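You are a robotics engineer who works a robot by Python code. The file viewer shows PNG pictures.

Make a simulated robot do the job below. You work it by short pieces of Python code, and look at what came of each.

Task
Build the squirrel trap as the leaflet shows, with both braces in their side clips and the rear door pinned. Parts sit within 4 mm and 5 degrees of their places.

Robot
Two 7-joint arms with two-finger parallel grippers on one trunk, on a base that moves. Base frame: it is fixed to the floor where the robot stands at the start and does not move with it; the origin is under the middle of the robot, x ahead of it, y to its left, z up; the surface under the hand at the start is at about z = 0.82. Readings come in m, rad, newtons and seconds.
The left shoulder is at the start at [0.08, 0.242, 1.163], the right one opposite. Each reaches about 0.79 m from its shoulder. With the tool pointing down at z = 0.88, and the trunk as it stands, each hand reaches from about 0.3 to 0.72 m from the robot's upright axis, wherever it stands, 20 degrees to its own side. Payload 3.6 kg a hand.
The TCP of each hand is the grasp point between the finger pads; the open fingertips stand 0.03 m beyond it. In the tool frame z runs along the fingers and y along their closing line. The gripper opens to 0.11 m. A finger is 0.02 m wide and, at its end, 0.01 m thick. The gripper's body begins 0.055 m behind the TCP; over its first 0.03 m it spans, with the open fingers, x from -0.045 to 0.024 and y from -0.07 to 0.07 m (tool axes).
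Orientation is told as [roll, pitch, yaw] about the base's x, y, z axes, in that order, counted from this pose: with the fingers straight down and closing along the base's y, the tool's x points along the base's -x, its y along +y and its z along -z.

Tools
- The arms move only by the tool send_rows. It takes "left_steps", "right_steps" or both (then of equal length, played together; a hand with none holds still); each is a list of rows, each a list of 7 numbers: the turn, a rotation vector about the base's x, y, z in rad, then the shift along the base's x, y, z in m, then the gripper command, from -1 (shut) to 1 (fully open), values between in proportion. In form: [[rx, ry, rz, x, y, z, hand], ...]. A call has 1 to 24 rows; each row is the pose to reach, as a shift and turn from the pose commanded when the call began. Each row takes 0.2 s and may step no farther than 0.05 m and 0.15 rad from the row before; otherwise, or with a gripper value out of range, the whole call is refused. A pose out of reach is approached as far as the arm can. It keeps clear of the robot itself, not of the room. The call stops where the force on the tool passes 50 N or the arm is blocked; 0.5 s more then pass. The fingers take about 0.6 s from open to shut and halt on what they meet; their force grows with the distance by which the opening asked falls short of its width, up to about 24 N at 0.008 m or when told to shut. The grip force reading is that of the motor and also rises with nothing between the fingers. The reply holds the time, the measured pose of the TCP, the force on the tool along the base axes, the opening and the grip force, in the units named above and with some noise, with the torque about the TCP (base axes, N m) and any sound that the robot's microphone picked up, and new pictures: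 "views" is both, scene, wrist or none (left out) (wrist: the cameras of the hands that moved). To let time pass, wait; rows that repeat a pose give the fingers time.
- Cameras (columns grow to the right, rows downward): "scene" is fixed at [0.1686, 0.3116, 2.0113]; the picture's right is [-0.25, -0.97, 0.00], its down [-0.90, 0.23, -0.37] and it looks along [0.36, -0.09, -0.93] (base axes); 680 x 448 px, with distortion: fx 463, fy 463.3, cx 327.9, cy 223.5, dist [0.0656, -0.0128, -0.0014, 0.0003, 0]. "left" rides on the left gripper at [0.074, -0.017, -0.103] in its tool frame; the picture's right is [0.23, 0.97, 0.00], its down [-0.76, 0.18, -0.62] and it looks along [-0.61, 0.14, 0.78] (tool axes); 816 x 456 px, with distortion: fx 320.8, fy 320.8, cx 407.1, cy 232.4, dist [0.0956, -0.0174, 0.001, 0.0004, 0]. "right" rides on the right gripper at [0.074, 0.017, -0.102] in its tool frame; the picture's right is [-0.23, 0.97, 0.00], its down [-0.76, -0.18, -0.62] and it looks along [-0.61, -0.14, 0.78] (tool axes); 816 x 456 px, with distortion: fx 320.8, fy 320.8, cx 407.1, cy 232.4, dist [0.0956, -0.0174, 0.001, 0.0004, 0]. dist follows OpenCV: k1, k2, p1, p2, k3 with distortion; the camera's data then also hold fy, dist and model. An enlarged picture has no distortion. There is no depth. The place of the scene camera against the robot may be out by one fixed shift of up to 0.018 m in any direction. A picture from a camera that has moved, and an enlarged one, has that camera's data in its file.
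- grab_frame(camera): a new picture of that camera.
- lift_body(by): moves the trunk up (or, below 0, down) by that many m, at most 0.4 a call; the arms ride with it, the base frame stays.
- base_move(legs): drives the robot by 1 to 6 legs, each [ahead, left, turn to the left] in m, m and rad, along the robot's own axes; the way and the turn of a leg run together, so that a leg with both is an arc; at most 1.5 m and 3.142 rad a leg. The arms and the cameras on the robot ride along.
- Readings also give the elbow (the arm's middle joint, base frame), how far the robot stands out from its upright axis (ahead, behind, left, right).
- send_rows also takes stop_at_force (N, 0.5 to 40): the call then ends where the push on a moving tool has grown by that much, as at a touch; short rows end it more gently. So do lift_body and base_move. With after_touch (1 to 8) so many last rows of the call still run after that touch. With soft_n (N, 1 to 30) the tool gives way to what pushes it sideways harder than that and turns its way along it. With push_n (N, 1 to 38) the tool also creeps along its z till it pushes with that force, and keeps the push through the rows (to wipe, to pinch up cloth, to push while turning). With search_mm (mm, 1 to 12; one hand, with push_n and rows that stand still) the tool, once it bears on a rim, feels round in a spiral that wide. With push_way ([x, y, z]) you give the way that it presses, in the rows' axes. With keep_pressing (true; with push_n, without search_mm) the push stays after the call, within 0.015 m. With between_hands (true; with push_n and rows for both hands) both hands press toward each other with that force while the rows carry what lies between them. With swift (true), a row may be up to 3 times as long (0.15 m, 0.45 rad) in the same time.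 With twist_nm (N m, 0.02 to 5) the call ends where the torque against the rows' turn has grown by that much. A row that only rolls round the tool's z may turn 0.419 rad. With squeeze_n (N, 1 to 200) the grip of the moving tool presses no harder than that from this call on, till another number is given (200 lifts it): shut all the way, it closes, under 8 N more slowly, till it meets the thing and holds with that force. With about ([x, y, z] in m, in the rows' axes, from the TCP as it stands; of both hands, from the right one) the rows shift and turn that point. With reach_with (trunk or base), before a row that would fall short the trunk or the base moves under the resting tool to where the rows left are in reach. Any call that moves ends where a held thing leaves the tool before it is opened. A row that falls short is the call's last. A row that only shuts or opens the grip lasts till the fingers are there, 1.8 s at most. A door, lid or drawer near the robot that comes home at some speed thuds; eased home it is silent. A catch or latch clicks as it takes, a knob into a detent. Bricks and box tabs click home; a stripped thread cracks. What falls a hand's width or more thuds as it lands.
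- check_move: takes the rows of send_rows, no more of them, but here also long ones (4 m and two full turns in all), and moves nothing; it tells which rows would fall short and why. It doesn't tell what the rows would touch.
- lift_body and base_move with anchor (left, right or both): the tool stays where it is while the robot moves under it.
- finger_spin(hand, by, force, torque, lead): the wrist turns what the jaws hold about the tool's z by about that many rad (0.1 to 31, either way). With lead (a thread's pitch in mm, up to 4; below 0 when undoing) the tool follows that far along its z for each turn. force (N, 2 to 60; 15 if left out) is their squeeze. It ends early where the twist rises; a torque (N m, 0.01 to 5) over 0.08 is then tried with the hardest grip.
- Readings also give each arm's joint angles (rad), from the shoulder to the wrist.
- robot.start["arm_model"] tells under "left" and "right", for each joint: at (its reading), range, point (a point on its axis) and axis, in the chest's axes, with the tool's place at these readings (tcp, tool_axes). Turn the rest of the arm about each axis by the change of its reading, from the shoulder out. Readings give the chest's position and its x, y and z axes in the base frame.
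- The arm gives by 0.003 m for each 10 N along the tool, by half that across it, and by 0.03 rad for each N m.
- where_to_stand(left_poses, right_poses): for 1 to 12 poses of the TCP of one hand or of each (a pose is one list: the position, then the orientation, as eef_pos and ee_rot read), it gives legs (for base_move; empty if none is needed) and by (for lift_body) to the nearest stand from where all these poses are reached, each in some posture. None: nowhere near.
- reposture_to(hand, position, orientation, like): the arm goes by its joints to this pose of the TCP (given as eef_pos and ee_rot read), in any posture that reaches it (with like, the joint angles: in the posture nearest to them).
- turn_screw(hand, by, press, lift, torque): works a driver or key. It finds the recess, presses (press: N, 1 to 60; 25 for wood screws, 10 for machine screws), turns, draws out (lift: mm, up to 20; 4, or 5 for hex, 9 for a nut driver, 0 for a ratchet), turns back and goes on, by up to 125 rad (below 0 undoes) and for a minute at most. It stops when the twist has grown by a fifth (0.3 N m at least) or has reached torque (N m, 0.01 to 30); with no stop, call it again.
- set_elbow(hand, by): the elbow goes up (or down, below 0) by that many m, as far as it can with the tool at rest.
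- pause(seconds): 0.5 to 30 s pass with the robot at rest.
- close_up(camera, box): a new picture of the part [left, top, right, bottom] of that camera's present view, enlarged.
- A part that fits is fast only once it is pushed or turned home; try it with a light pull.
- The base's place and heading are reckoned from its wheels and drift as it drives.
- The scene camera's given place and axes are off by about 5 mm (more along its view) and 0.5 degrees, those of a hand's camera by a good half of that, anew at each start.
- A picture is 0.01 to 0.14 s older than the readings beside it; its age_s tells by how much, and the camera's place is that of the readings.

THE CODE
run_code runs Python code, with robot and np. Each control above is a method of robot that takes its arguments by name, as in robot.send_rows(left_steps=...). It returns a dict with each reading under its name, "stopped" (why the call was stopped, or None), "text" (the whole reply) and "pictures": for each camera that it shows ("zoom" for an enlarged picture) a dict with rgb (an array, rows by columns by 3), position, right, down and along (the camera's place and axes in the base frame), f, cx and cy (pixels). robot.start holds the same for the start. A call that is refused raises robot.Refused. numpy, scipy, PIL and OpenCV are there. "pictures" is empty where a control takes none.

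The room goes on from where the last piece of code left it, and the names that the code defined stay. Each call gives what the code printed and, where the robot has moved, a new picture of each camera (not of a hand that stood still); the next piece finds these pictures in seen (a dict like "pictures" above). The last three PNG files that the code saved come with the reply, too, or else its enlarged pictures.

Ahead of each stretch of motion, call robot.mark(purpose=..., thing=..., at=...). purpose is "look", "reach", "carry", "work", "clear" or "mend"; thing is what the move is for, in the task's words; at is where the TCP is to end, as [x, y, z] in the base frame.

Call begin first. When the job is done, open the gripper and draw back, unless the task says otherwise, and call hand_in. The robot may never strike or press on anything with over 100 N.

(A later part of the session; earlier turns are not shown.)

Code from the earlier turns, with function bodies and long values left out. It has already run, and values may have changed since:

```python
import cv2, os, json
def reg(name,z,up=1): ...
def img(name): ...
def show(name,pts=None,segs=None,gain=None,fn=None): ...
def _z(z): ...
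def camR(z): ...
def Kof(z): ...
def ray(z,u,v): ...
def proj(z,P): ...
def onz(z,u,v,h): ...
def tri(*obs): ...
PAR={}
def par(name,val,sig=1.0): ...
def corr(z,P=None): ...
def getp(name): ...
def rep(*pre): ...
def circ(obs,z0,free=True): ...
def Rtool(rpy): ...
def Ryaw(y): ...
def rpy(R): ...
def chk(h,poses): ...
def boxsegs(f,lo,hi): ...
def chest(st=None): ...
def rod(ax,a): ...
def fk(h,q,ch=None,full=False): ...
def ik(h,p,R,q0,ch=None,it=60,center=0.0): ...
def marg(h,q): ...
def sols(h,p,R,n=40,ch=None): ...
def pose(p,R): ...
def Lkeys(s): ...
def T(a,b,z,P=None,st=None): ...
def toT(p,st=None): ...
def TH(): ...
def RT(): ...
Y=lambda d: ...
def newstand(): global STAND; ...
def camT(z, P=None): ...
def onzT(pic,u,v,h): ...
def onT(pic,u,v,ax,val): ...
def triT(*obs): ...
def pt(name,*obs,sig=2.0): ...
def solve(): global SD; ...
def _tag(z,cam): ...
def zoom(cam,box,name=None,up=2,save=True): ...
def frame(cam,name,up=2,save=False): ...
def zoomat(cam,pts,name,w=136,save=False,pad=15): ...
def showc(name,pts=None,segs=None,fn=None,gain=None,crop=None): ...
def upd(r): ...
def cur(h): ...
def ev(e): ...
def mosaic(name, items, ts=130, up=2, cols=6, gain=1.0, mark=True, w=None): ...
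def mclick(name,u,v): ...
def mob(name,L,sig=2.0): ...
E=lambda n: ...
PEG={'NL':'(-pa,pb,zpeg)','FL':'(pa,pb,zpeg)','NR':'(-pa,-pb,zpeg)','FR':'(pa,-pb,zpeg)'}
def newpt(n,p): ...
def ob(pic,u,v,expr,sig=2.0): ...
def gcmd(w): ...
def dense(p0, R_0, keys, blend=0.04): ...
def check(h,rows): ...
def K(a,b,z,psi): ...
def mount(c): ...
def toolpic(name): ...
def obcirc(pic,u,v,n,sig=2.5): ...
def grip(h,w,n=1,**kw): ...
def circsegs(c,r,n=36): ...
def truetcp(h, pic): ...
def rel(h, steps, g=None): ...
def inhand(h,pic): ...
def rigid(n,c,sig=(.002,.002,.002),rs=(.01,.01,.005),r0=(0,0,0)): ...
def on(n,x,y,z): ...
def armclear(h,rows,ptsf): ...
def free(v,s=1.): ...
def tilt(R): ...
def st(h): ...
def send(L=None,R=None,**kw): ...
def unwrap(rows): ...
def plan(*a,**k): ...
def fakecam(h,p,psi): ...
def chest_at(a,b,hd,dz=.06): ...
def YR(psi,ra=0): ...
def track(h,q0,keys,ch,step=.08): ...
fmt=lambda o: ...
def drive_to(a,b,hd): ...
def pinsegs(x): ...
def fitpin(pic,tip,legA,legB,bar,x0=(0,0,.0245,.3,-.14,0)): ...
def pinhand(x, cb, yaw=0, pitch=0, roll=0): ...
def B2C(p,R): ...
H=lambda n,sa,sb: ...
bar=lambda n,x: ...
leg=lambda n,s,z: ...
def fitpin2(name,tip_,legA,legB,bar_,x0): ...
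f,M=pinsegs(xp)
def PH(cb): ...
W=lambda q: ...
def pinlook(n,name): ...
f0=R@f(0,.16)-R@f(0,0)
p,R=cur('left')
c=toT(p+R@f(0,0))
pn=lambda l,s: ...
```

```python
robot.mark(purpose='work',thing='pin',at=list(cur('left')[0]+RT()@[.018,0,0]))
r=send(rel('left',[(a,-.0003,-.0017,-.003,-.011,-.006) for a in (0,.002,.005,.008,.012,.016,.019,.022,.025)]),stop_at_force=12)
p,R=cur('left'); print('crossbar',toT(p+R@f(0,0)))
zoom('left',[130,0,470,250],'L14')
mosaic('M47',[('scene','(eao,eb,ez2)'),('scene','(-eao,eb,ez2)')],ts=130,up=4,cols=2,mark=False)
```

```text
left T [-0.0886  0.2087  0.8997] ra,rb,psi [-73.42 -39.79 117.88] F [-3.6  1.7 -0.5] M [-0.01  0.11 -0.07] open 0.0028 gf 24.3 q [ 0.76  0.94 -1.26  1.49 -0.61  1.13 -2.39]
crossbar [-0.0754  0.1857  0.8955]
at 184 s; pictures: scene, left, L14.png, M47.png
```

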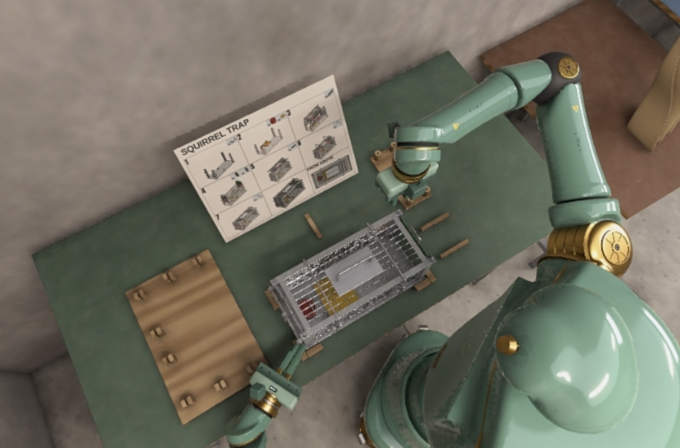

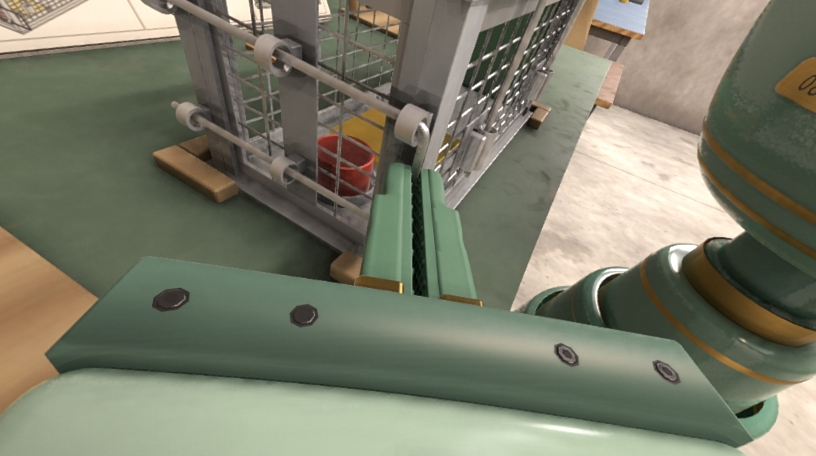

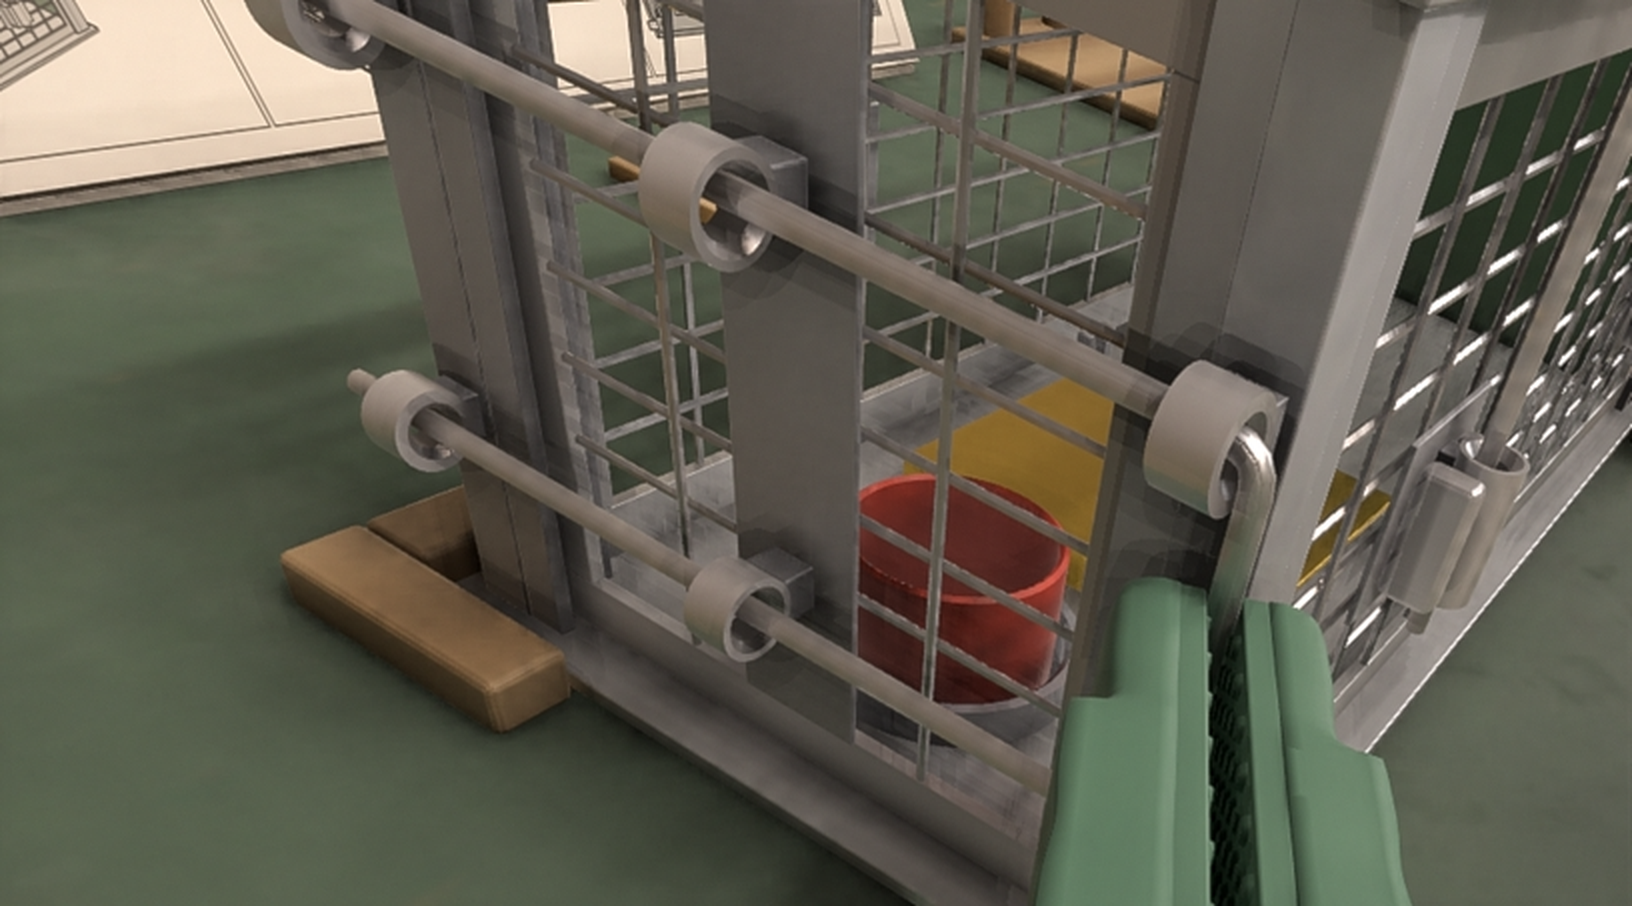

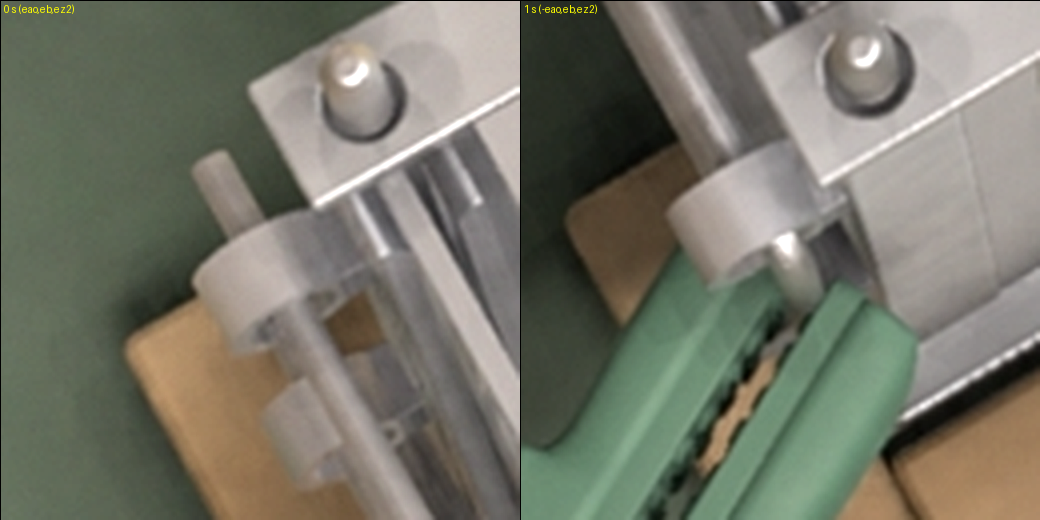

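```python
Hm=cv2.getPerspectiveTransform(np.float32([(767,545),(862,348),(1553,491),(1420,689)]),np.float32([(-.07,.17),(.07,.17),(.07,-.17),(-.07,-.17)]))
print(cv2.perspectiveTransform(np.float32([[(733,556),(840,327),(733,540),(828,343),(895,465),(905,594),(1030,362),(1248,670),(1398,438)]]),Hm)[0])
print('tip now',onzT(*mclick('M47',208,157),.926))
z=zoom('scene',[300,160,345,200],'a',up=2)
```

```text
[[-0.0825  0.1841]
 [ 0.0801  0.185 ]
 [-0.0717  0.1879]
 [ 0.0687  0.187 ]
 [ 0.0009  0.1275]
 [-0.0825  0.0912]
 [ 0.0826  0.0896]
 [-0.0824 -0.0884]
 [ 0.0824 -0.0906]]
tip now [0.0861 0.1844 0.926 ]
at 184 s; pictures: a.png
```

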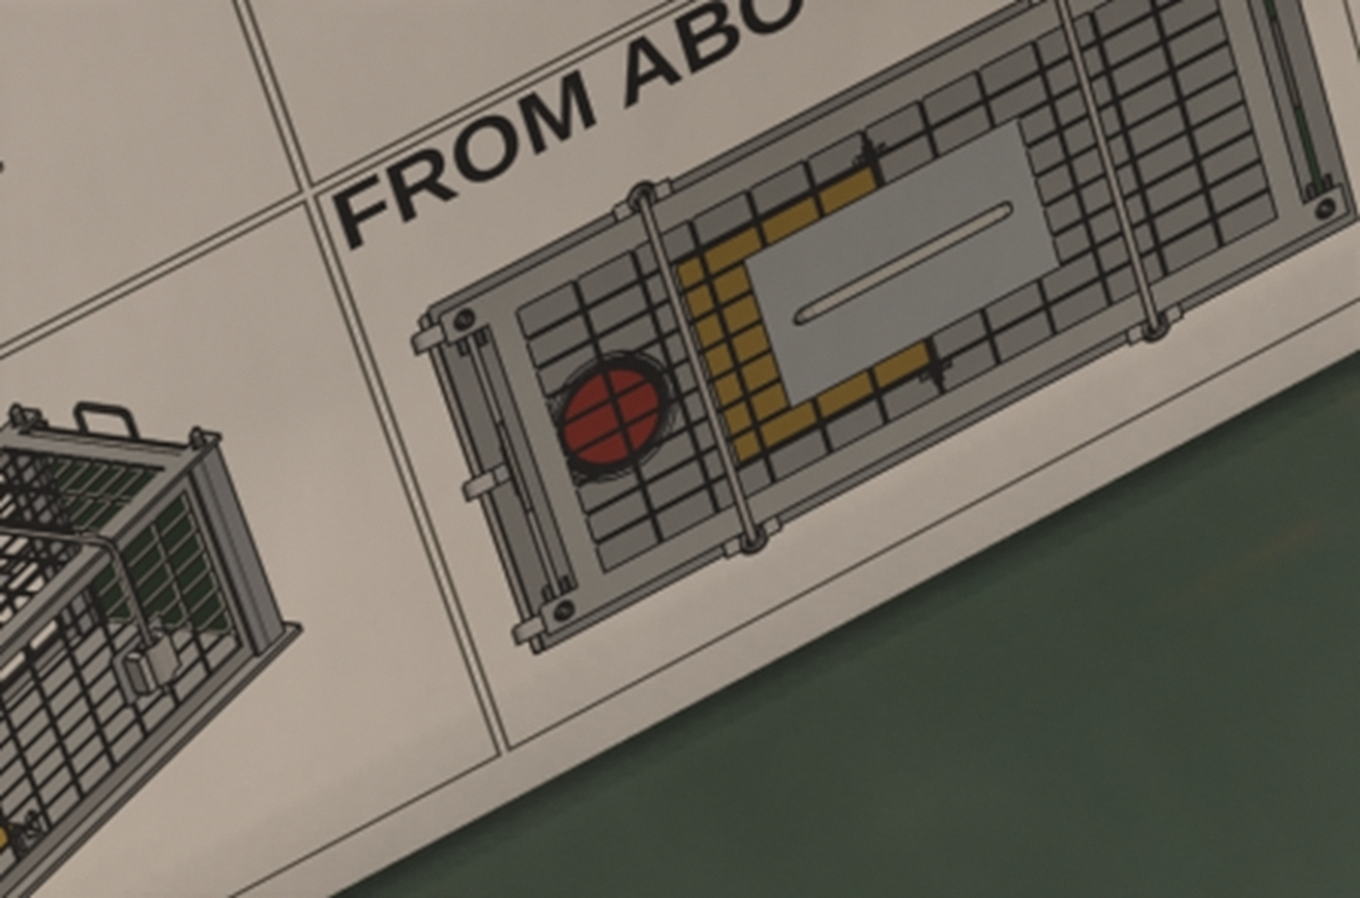

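```python
for uv in ((350,66),(868,52)): print('peg',onzT(*mclick('M47',*uv),PAR['zpeg']))
print(PAR['pa'],PAR['pb'])
zoom('left',[160,85,230,140],'L15')
# leaflet, second reading from this scene enlargement
Hm2=cv2.getPerspectiveTransform(np.float32([(564,610),(464,320),(1153,327),(643,195)]),np.float32([(-.07,.17),(.07,.17),(-.0823,-.09),(.0823,.09)]))
Hm2,_=cv2.findHomography(np.float32([(564,610),(464,320),(1325,209),(1153,327),(643,195),(751,538)]),np.float32([(-.07,.17),(.07,.17),(-.07,-.17),(-.0823,-.09),(.0823,.09),(-.0823,.09)]))
print(cv2.perspectiveTransform(np.float32([[(537,654),(423,319),(528,632),(427,340)]]),Hm2)[0])
```

```text
peg [0.0716 0.1699 0.9804]
peg [-0.0691  0.1702  0.9804]
0.07001653968756001 0.16990004031018324
[[-0.0833  0.1859]
 [ 0.0789  0.1845]
 [-0.0718  0.1864]
 [ 0.0698  0.1857]]
at 184 s; pictures: L15.png
```

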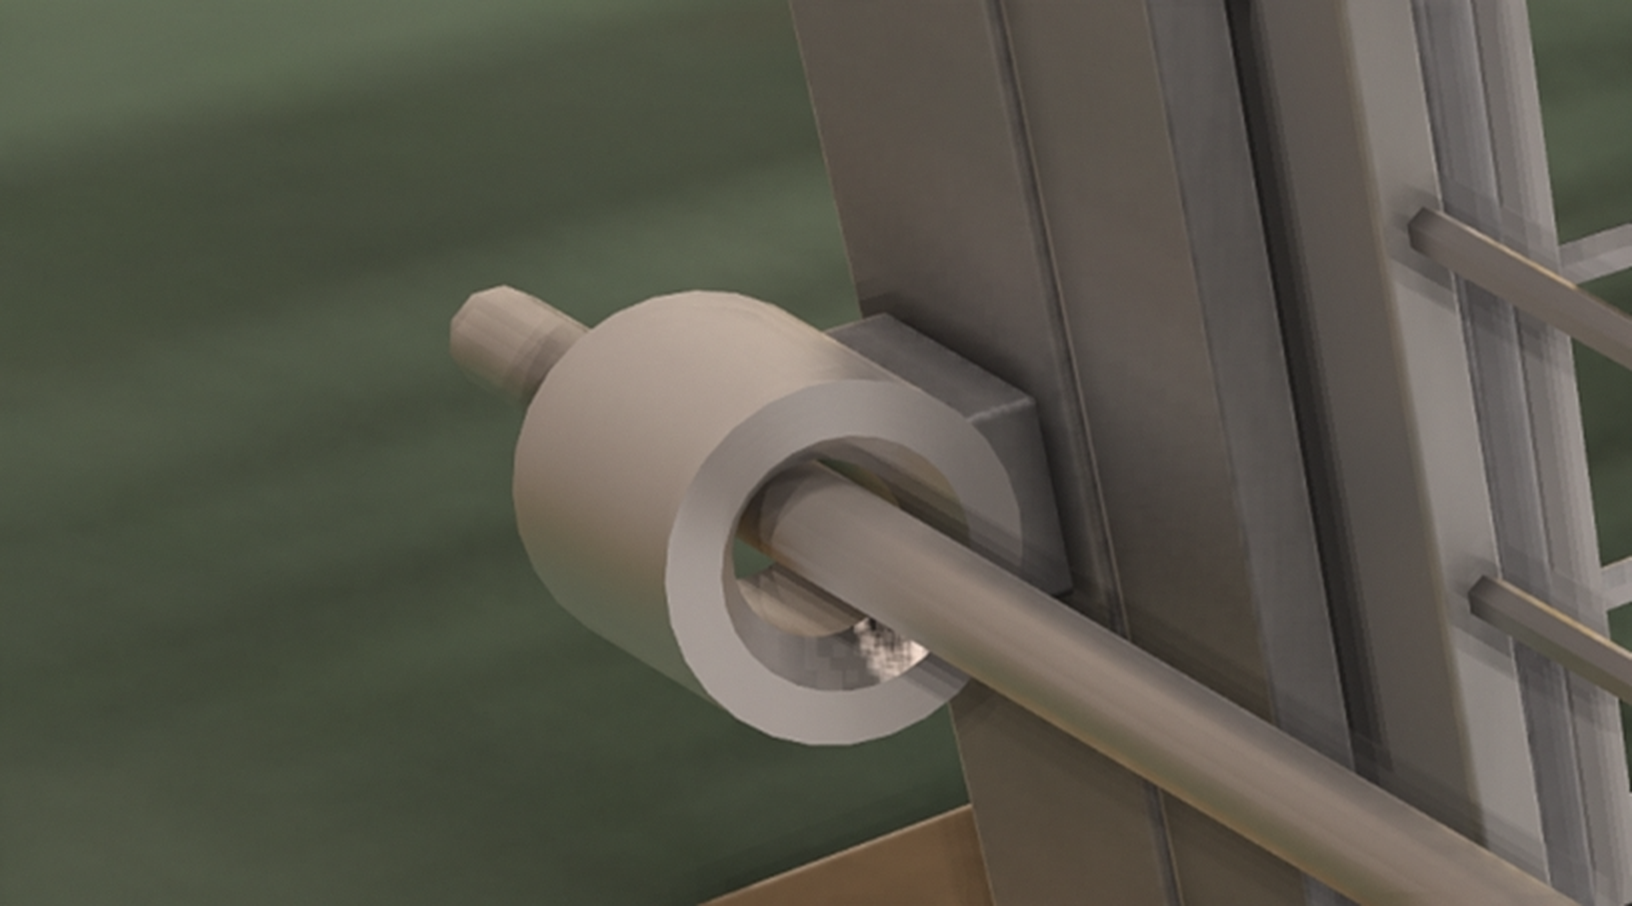

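```python
robot.mark(purpose='work',thing='pin',at=list(cur('left')[0]-RT()@[.004,0,0]))
r=send(rel('left',[(-.003,0,0),(-.0055,0,0),(-.0058,0,0)]))
p,R=cur('left'); print('crossbar',toT(p+R@f(0,0)))
mosaic('M48',[('scene','(eao,eb,ez2)'),('scene','(-eao,eb,ez2)'),('left','(eao,eb,ez1)')],ts=170,up=3,cols=3,mark=False)
```

```text
left T [-0.0918  0.2072  0.8996] ra,rb,psi [-73.15 -40.42 118.22] F [0.2 2.5 0.4] M [-0.05  0.05  0.06] open 0.0028 gf 24.0 q [ 0.75  0.95 -1.25  1.51 -0.6   1.12 -2.4 ]
crossbar [-0.0784  0.1842  0.8954]
at 184 s; pictures: scene, left, M48.png
```

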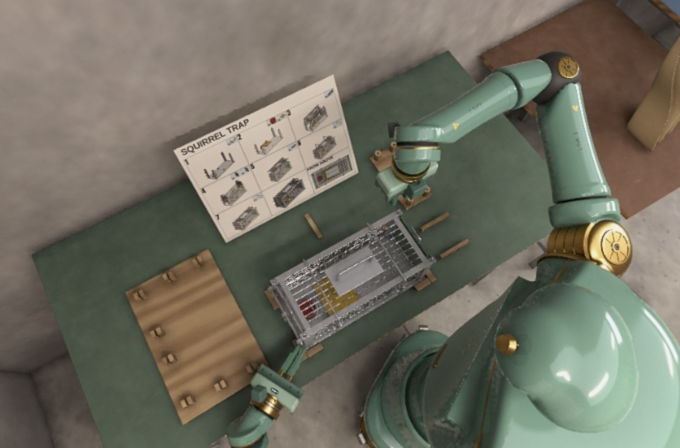

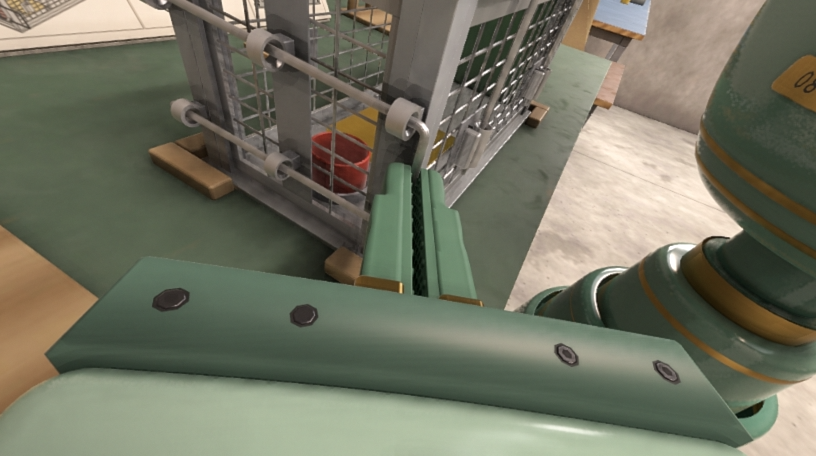

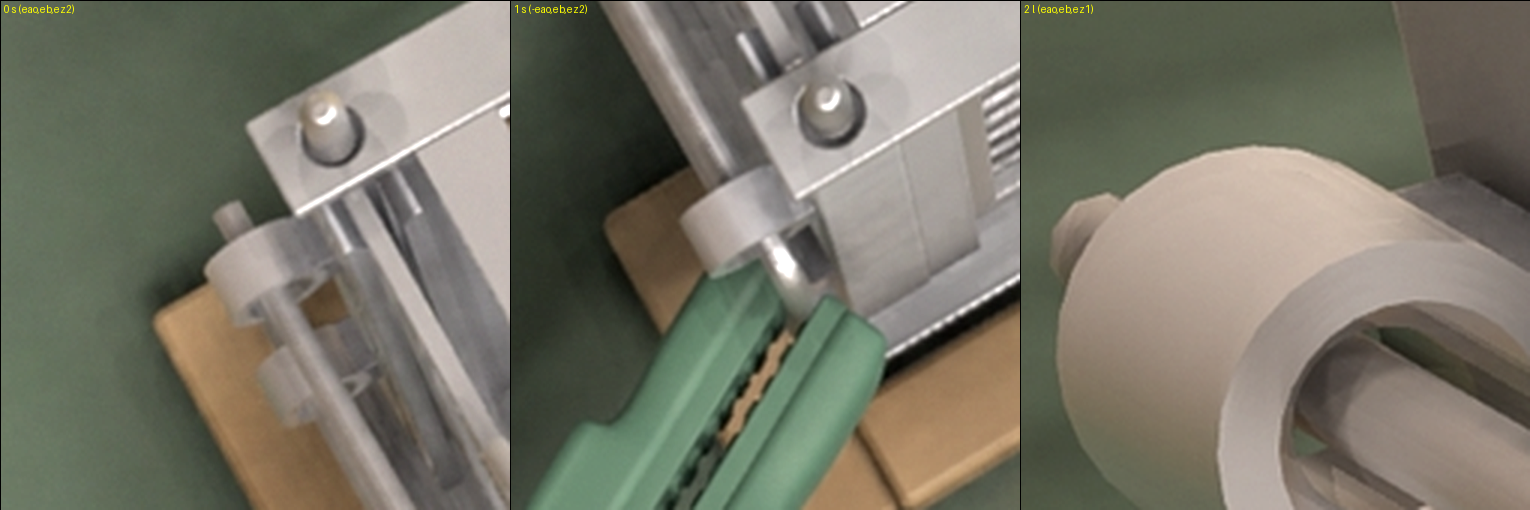

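```python
t_=onzT(*mclick('M48',225,207),.926); g_=onzT(*mclick('M48',324,109),PAR['zpeg']); dep=t_[0]-g_[0]+.07; print(t_,g_,'tip at',dep)
assert .0785<dep<.0825
p,R=cur('left'); back=-R[:,2]
p1=p+back*.035; p2=p+back*.09+[0,0,.05]; p3=p+back*.11+[0,0,.13]
robot.mark(purpose='clear',thing='pin',at=list(p3))
r=grip('left',.016)
L=plan('left',[(p1,R),(p2,R),(p3,R)],grip=[gcmd(.016),gcmd(.07),1.],blend=[.01,.03],v=.028)
assert check('left',L)
r=send(L)
```

```text
[0.0819 0.1852 0.926 ] [0.0716 0.1697 0.9804] tip at 0.08036371892683408
left T [-0.0912  0.2072  0.8994] ra,rb,psi [-73.32 -40.22 118.11] F [-0.1  0.6  0. ] M [-0.    0.02  0.02] open 0.0157 gf 0.1 q [ 0.75  0.95 -1.25  1.5  -0.6   1.12 -2.4 ]
9 rows: every row is in reach
left T [-0.1446  0.3037  1.0411] ra,rb,psi [-72.58 -39.99 118.41] F [0.5 0.5 0.3] M [-0.01  0.02  0.03] open 0.1102 gf 0.1 q [ 0.86  1.33 -1.11  1.69 -0.61  1.37 -2.25]
at 188 s; pictures: scene, left
```

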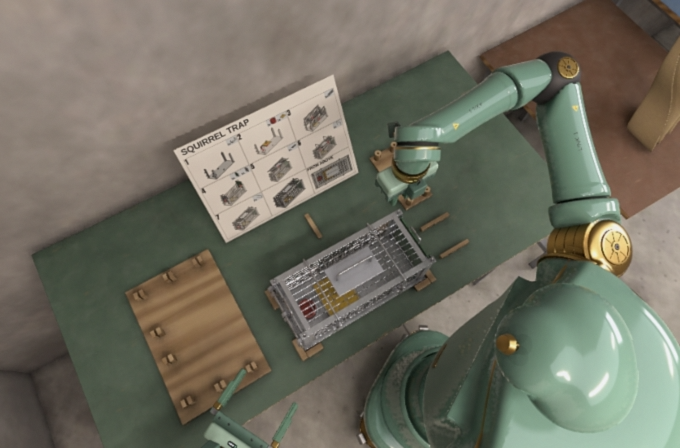

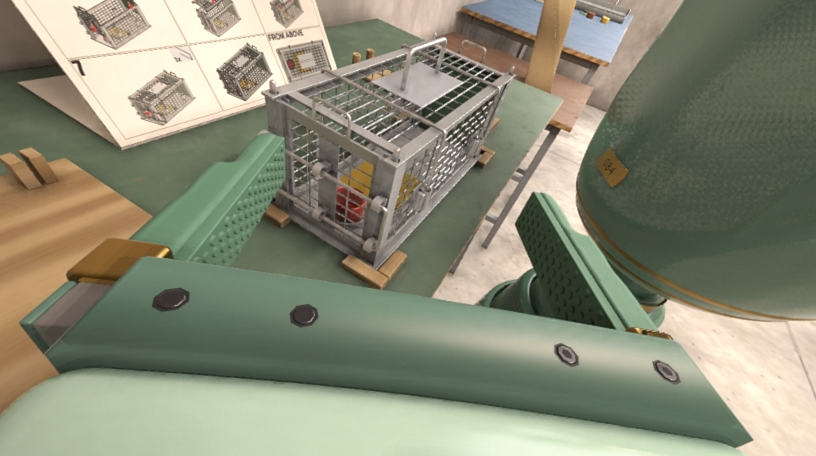

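```python
mosaic('M49',[('scene','(eao,eb,ez2)'),('scene','(-eao,eb,ez2)'),('scene',E('k2L')),('scene',E('k2R')),('right',E('k1L')),('right',E('k1R')),('scene',PEG['FR']),('scene',PEG['NR'])],ts=130,up=3,cols=4,mark=False)
zoom('left',[250,30,530,290],'a'); zoom('scene',[258,205,448,362],'b')
```

```text
at 188 s; pictures: M49.png, a.png, b.png
```

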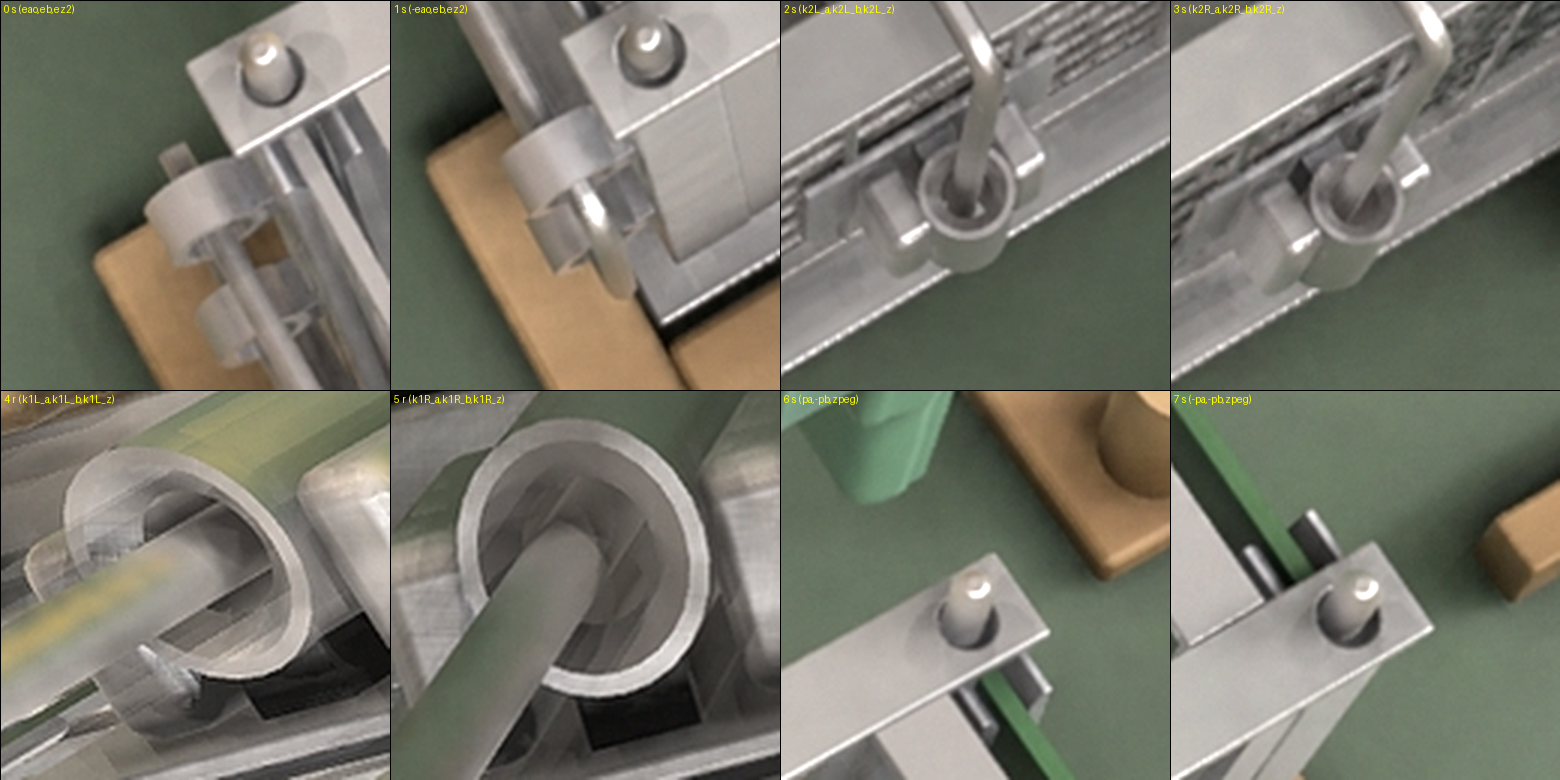

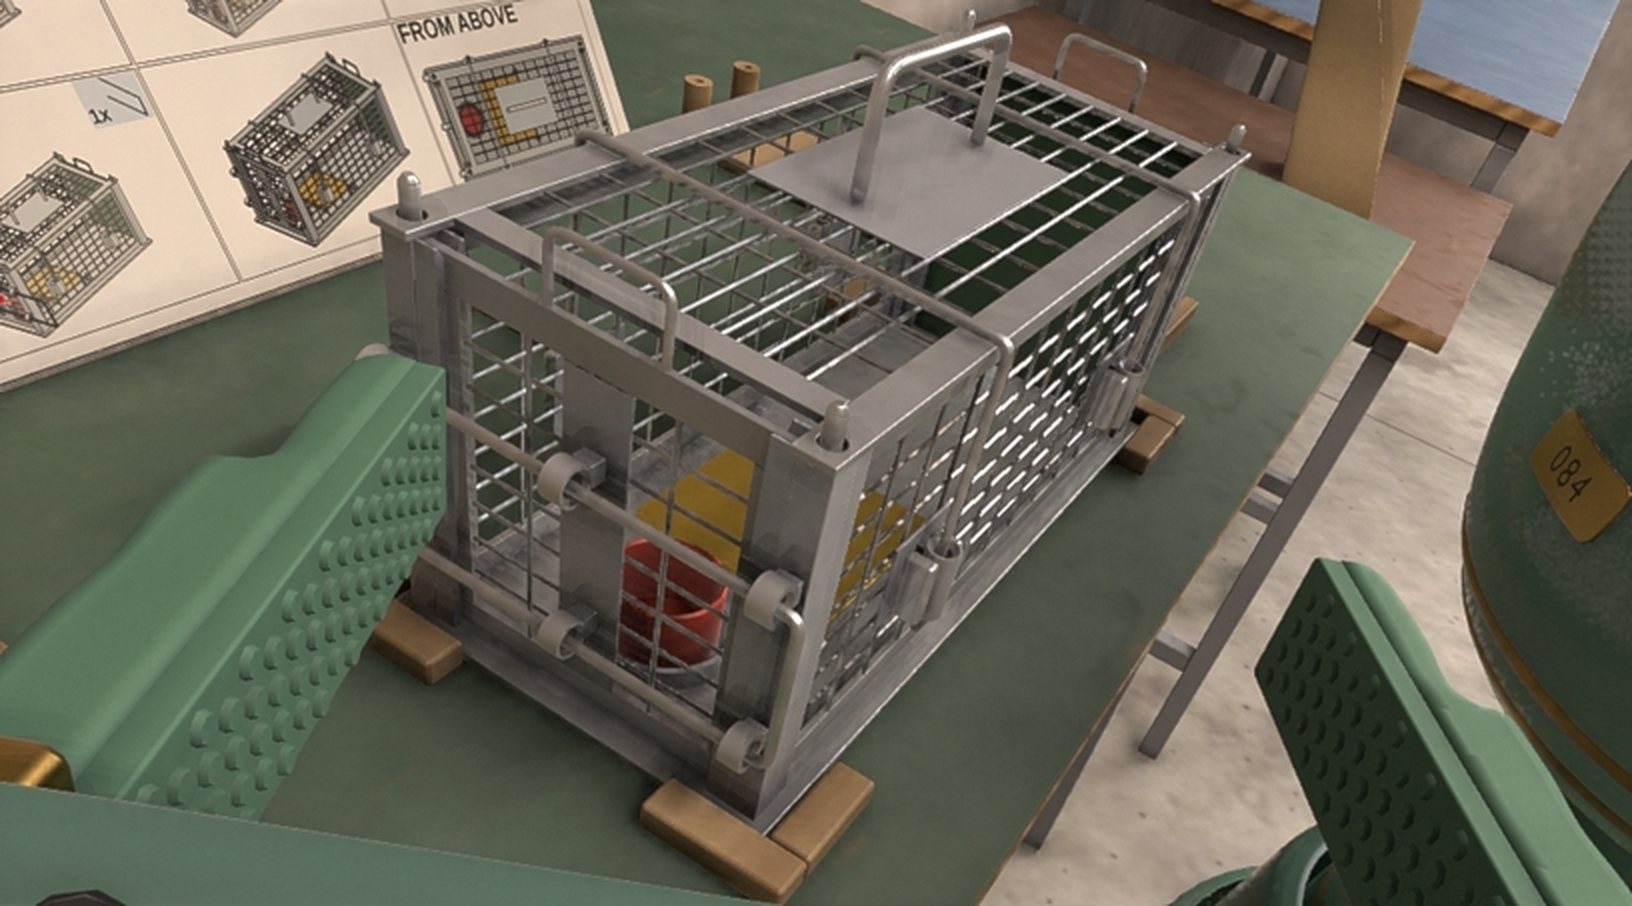

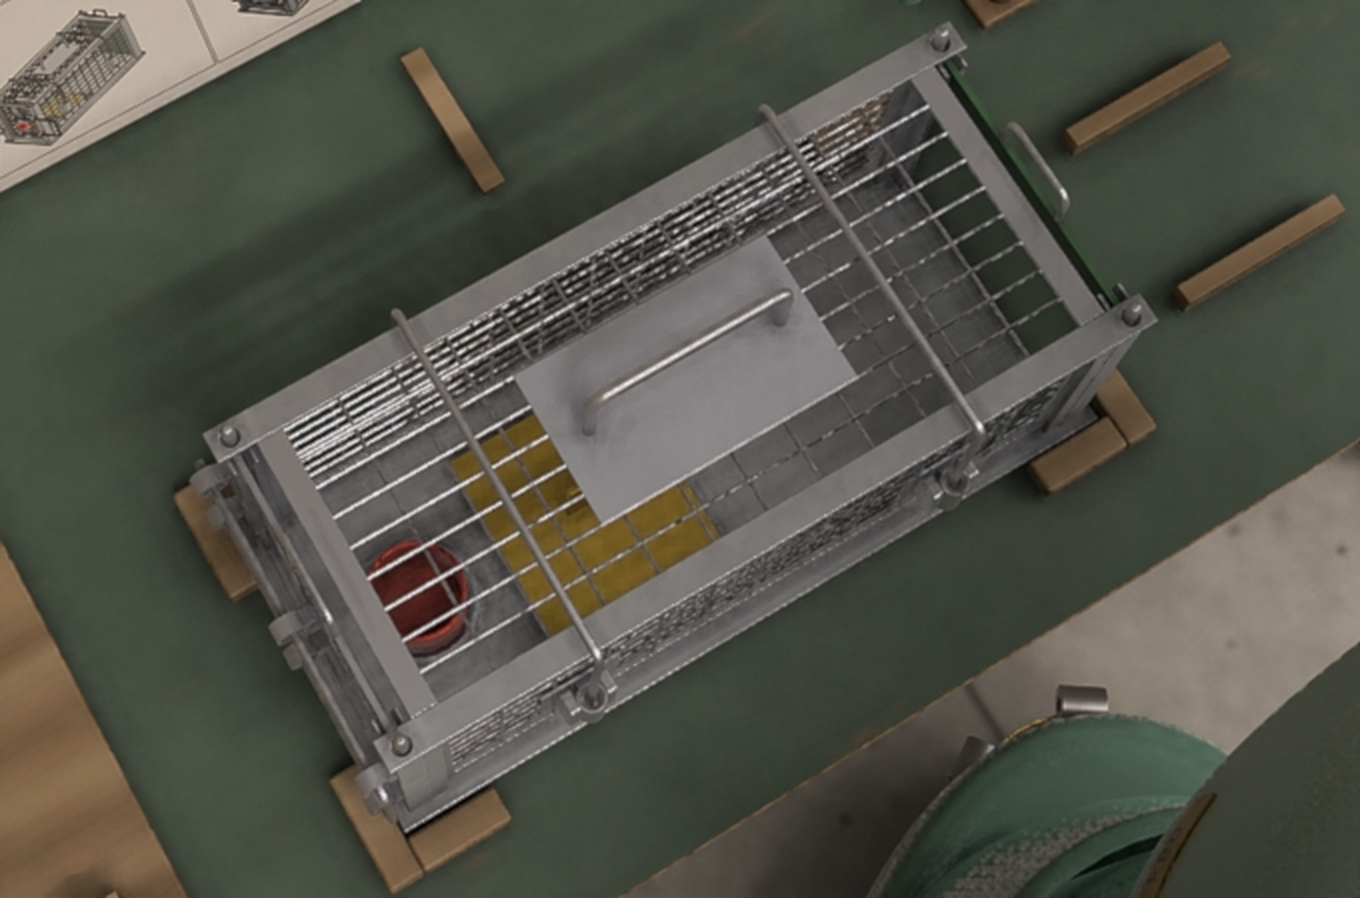

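```python
robot.mark(purpose='clear', thing='squirrel trap', at=[float(v) for v in cur('right')[0]])
r = robot.send_rows(right_steps=[[0,0,0,0,0,0,1.0]], views='none')
print(r['text'])
z = robot.grab_frame(camera='scene')
```

```text
time_s: 189.2
left_eef_pos: [0.2146, 0.4387, 1.0409]
left_ee_rot: [-0.061, 1.446, 2.303]
left_force: [-0.5, 0.4, -0.7]
left_mean force: [0.19, 0.22, -0.09]
left_ft_torque: [-0.01, 0.0, -0.03]
left_opening: 0.1102
left_grip_force: 0.0
left_joint angles: [0.864, 1.326, -1.107, 1.684, -0.614, 1.367, -2.253]
left_elbow: [-0.1586, 0.4366, 1.1605]
right_eef_pos: [0.5383, 0.0712, 1.13]
right_ee_rot: [-0.002, 0.003, -2.854]
right_force: [-0.5, 0.4, -0.3]
right_mean force: [0.01, -0.03, 0.01]
right_ft_torque: [0.06, 0.0, 0.03]
right_opening: 0.1099
right_grip_force: 0.1
right_joint angles: [2.094, 0.874, -1.733, 2.082, -1.892, 1.92, 1.026]
right_elbow: [0.6111, -0.2092, 1.3108]
right joints allow a turn about the tool's z of: [2.443, -4.014]
trunk travel left (down, up): [-0.341, 0.423]
robot x, y, heading: [0.106, -0.052, 0.751]
stands out: [0.485, 0.291, 0.602, 0.528]
chest position: [0.136, -0.0214, 1.2272]
chest axes: [[0.7285, 0.6755, -0.114], [-0.6799, 0.7333, -0.0002], [0.0835, 0.0777, 0.9935]]
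at 189 s; pictures: scene, right
```

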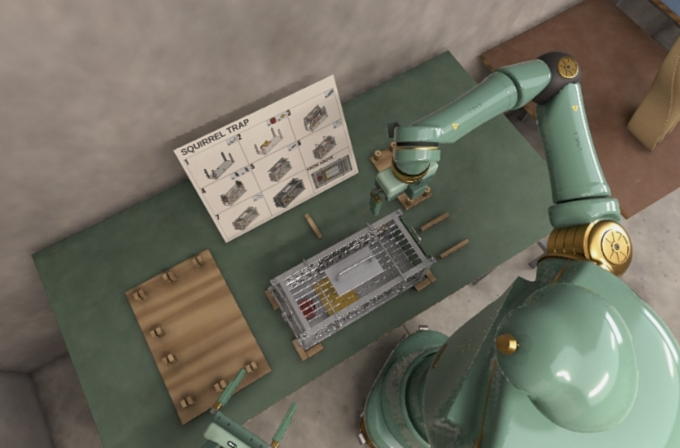

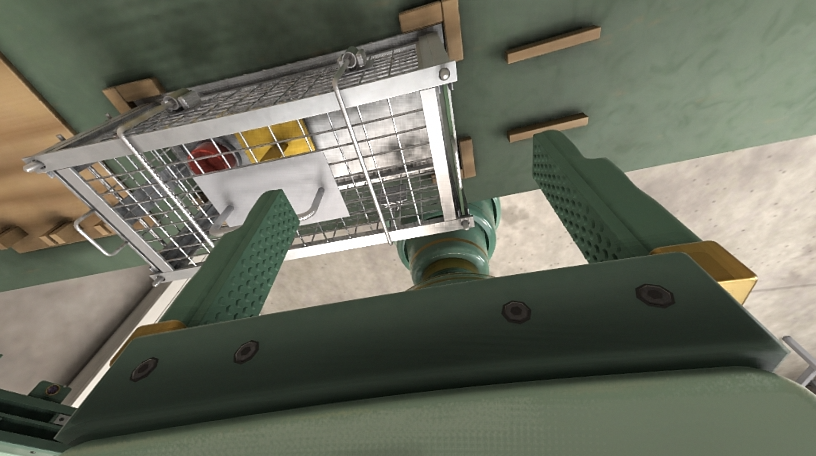

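Request:
hand_in()

```text
Handed in.
```

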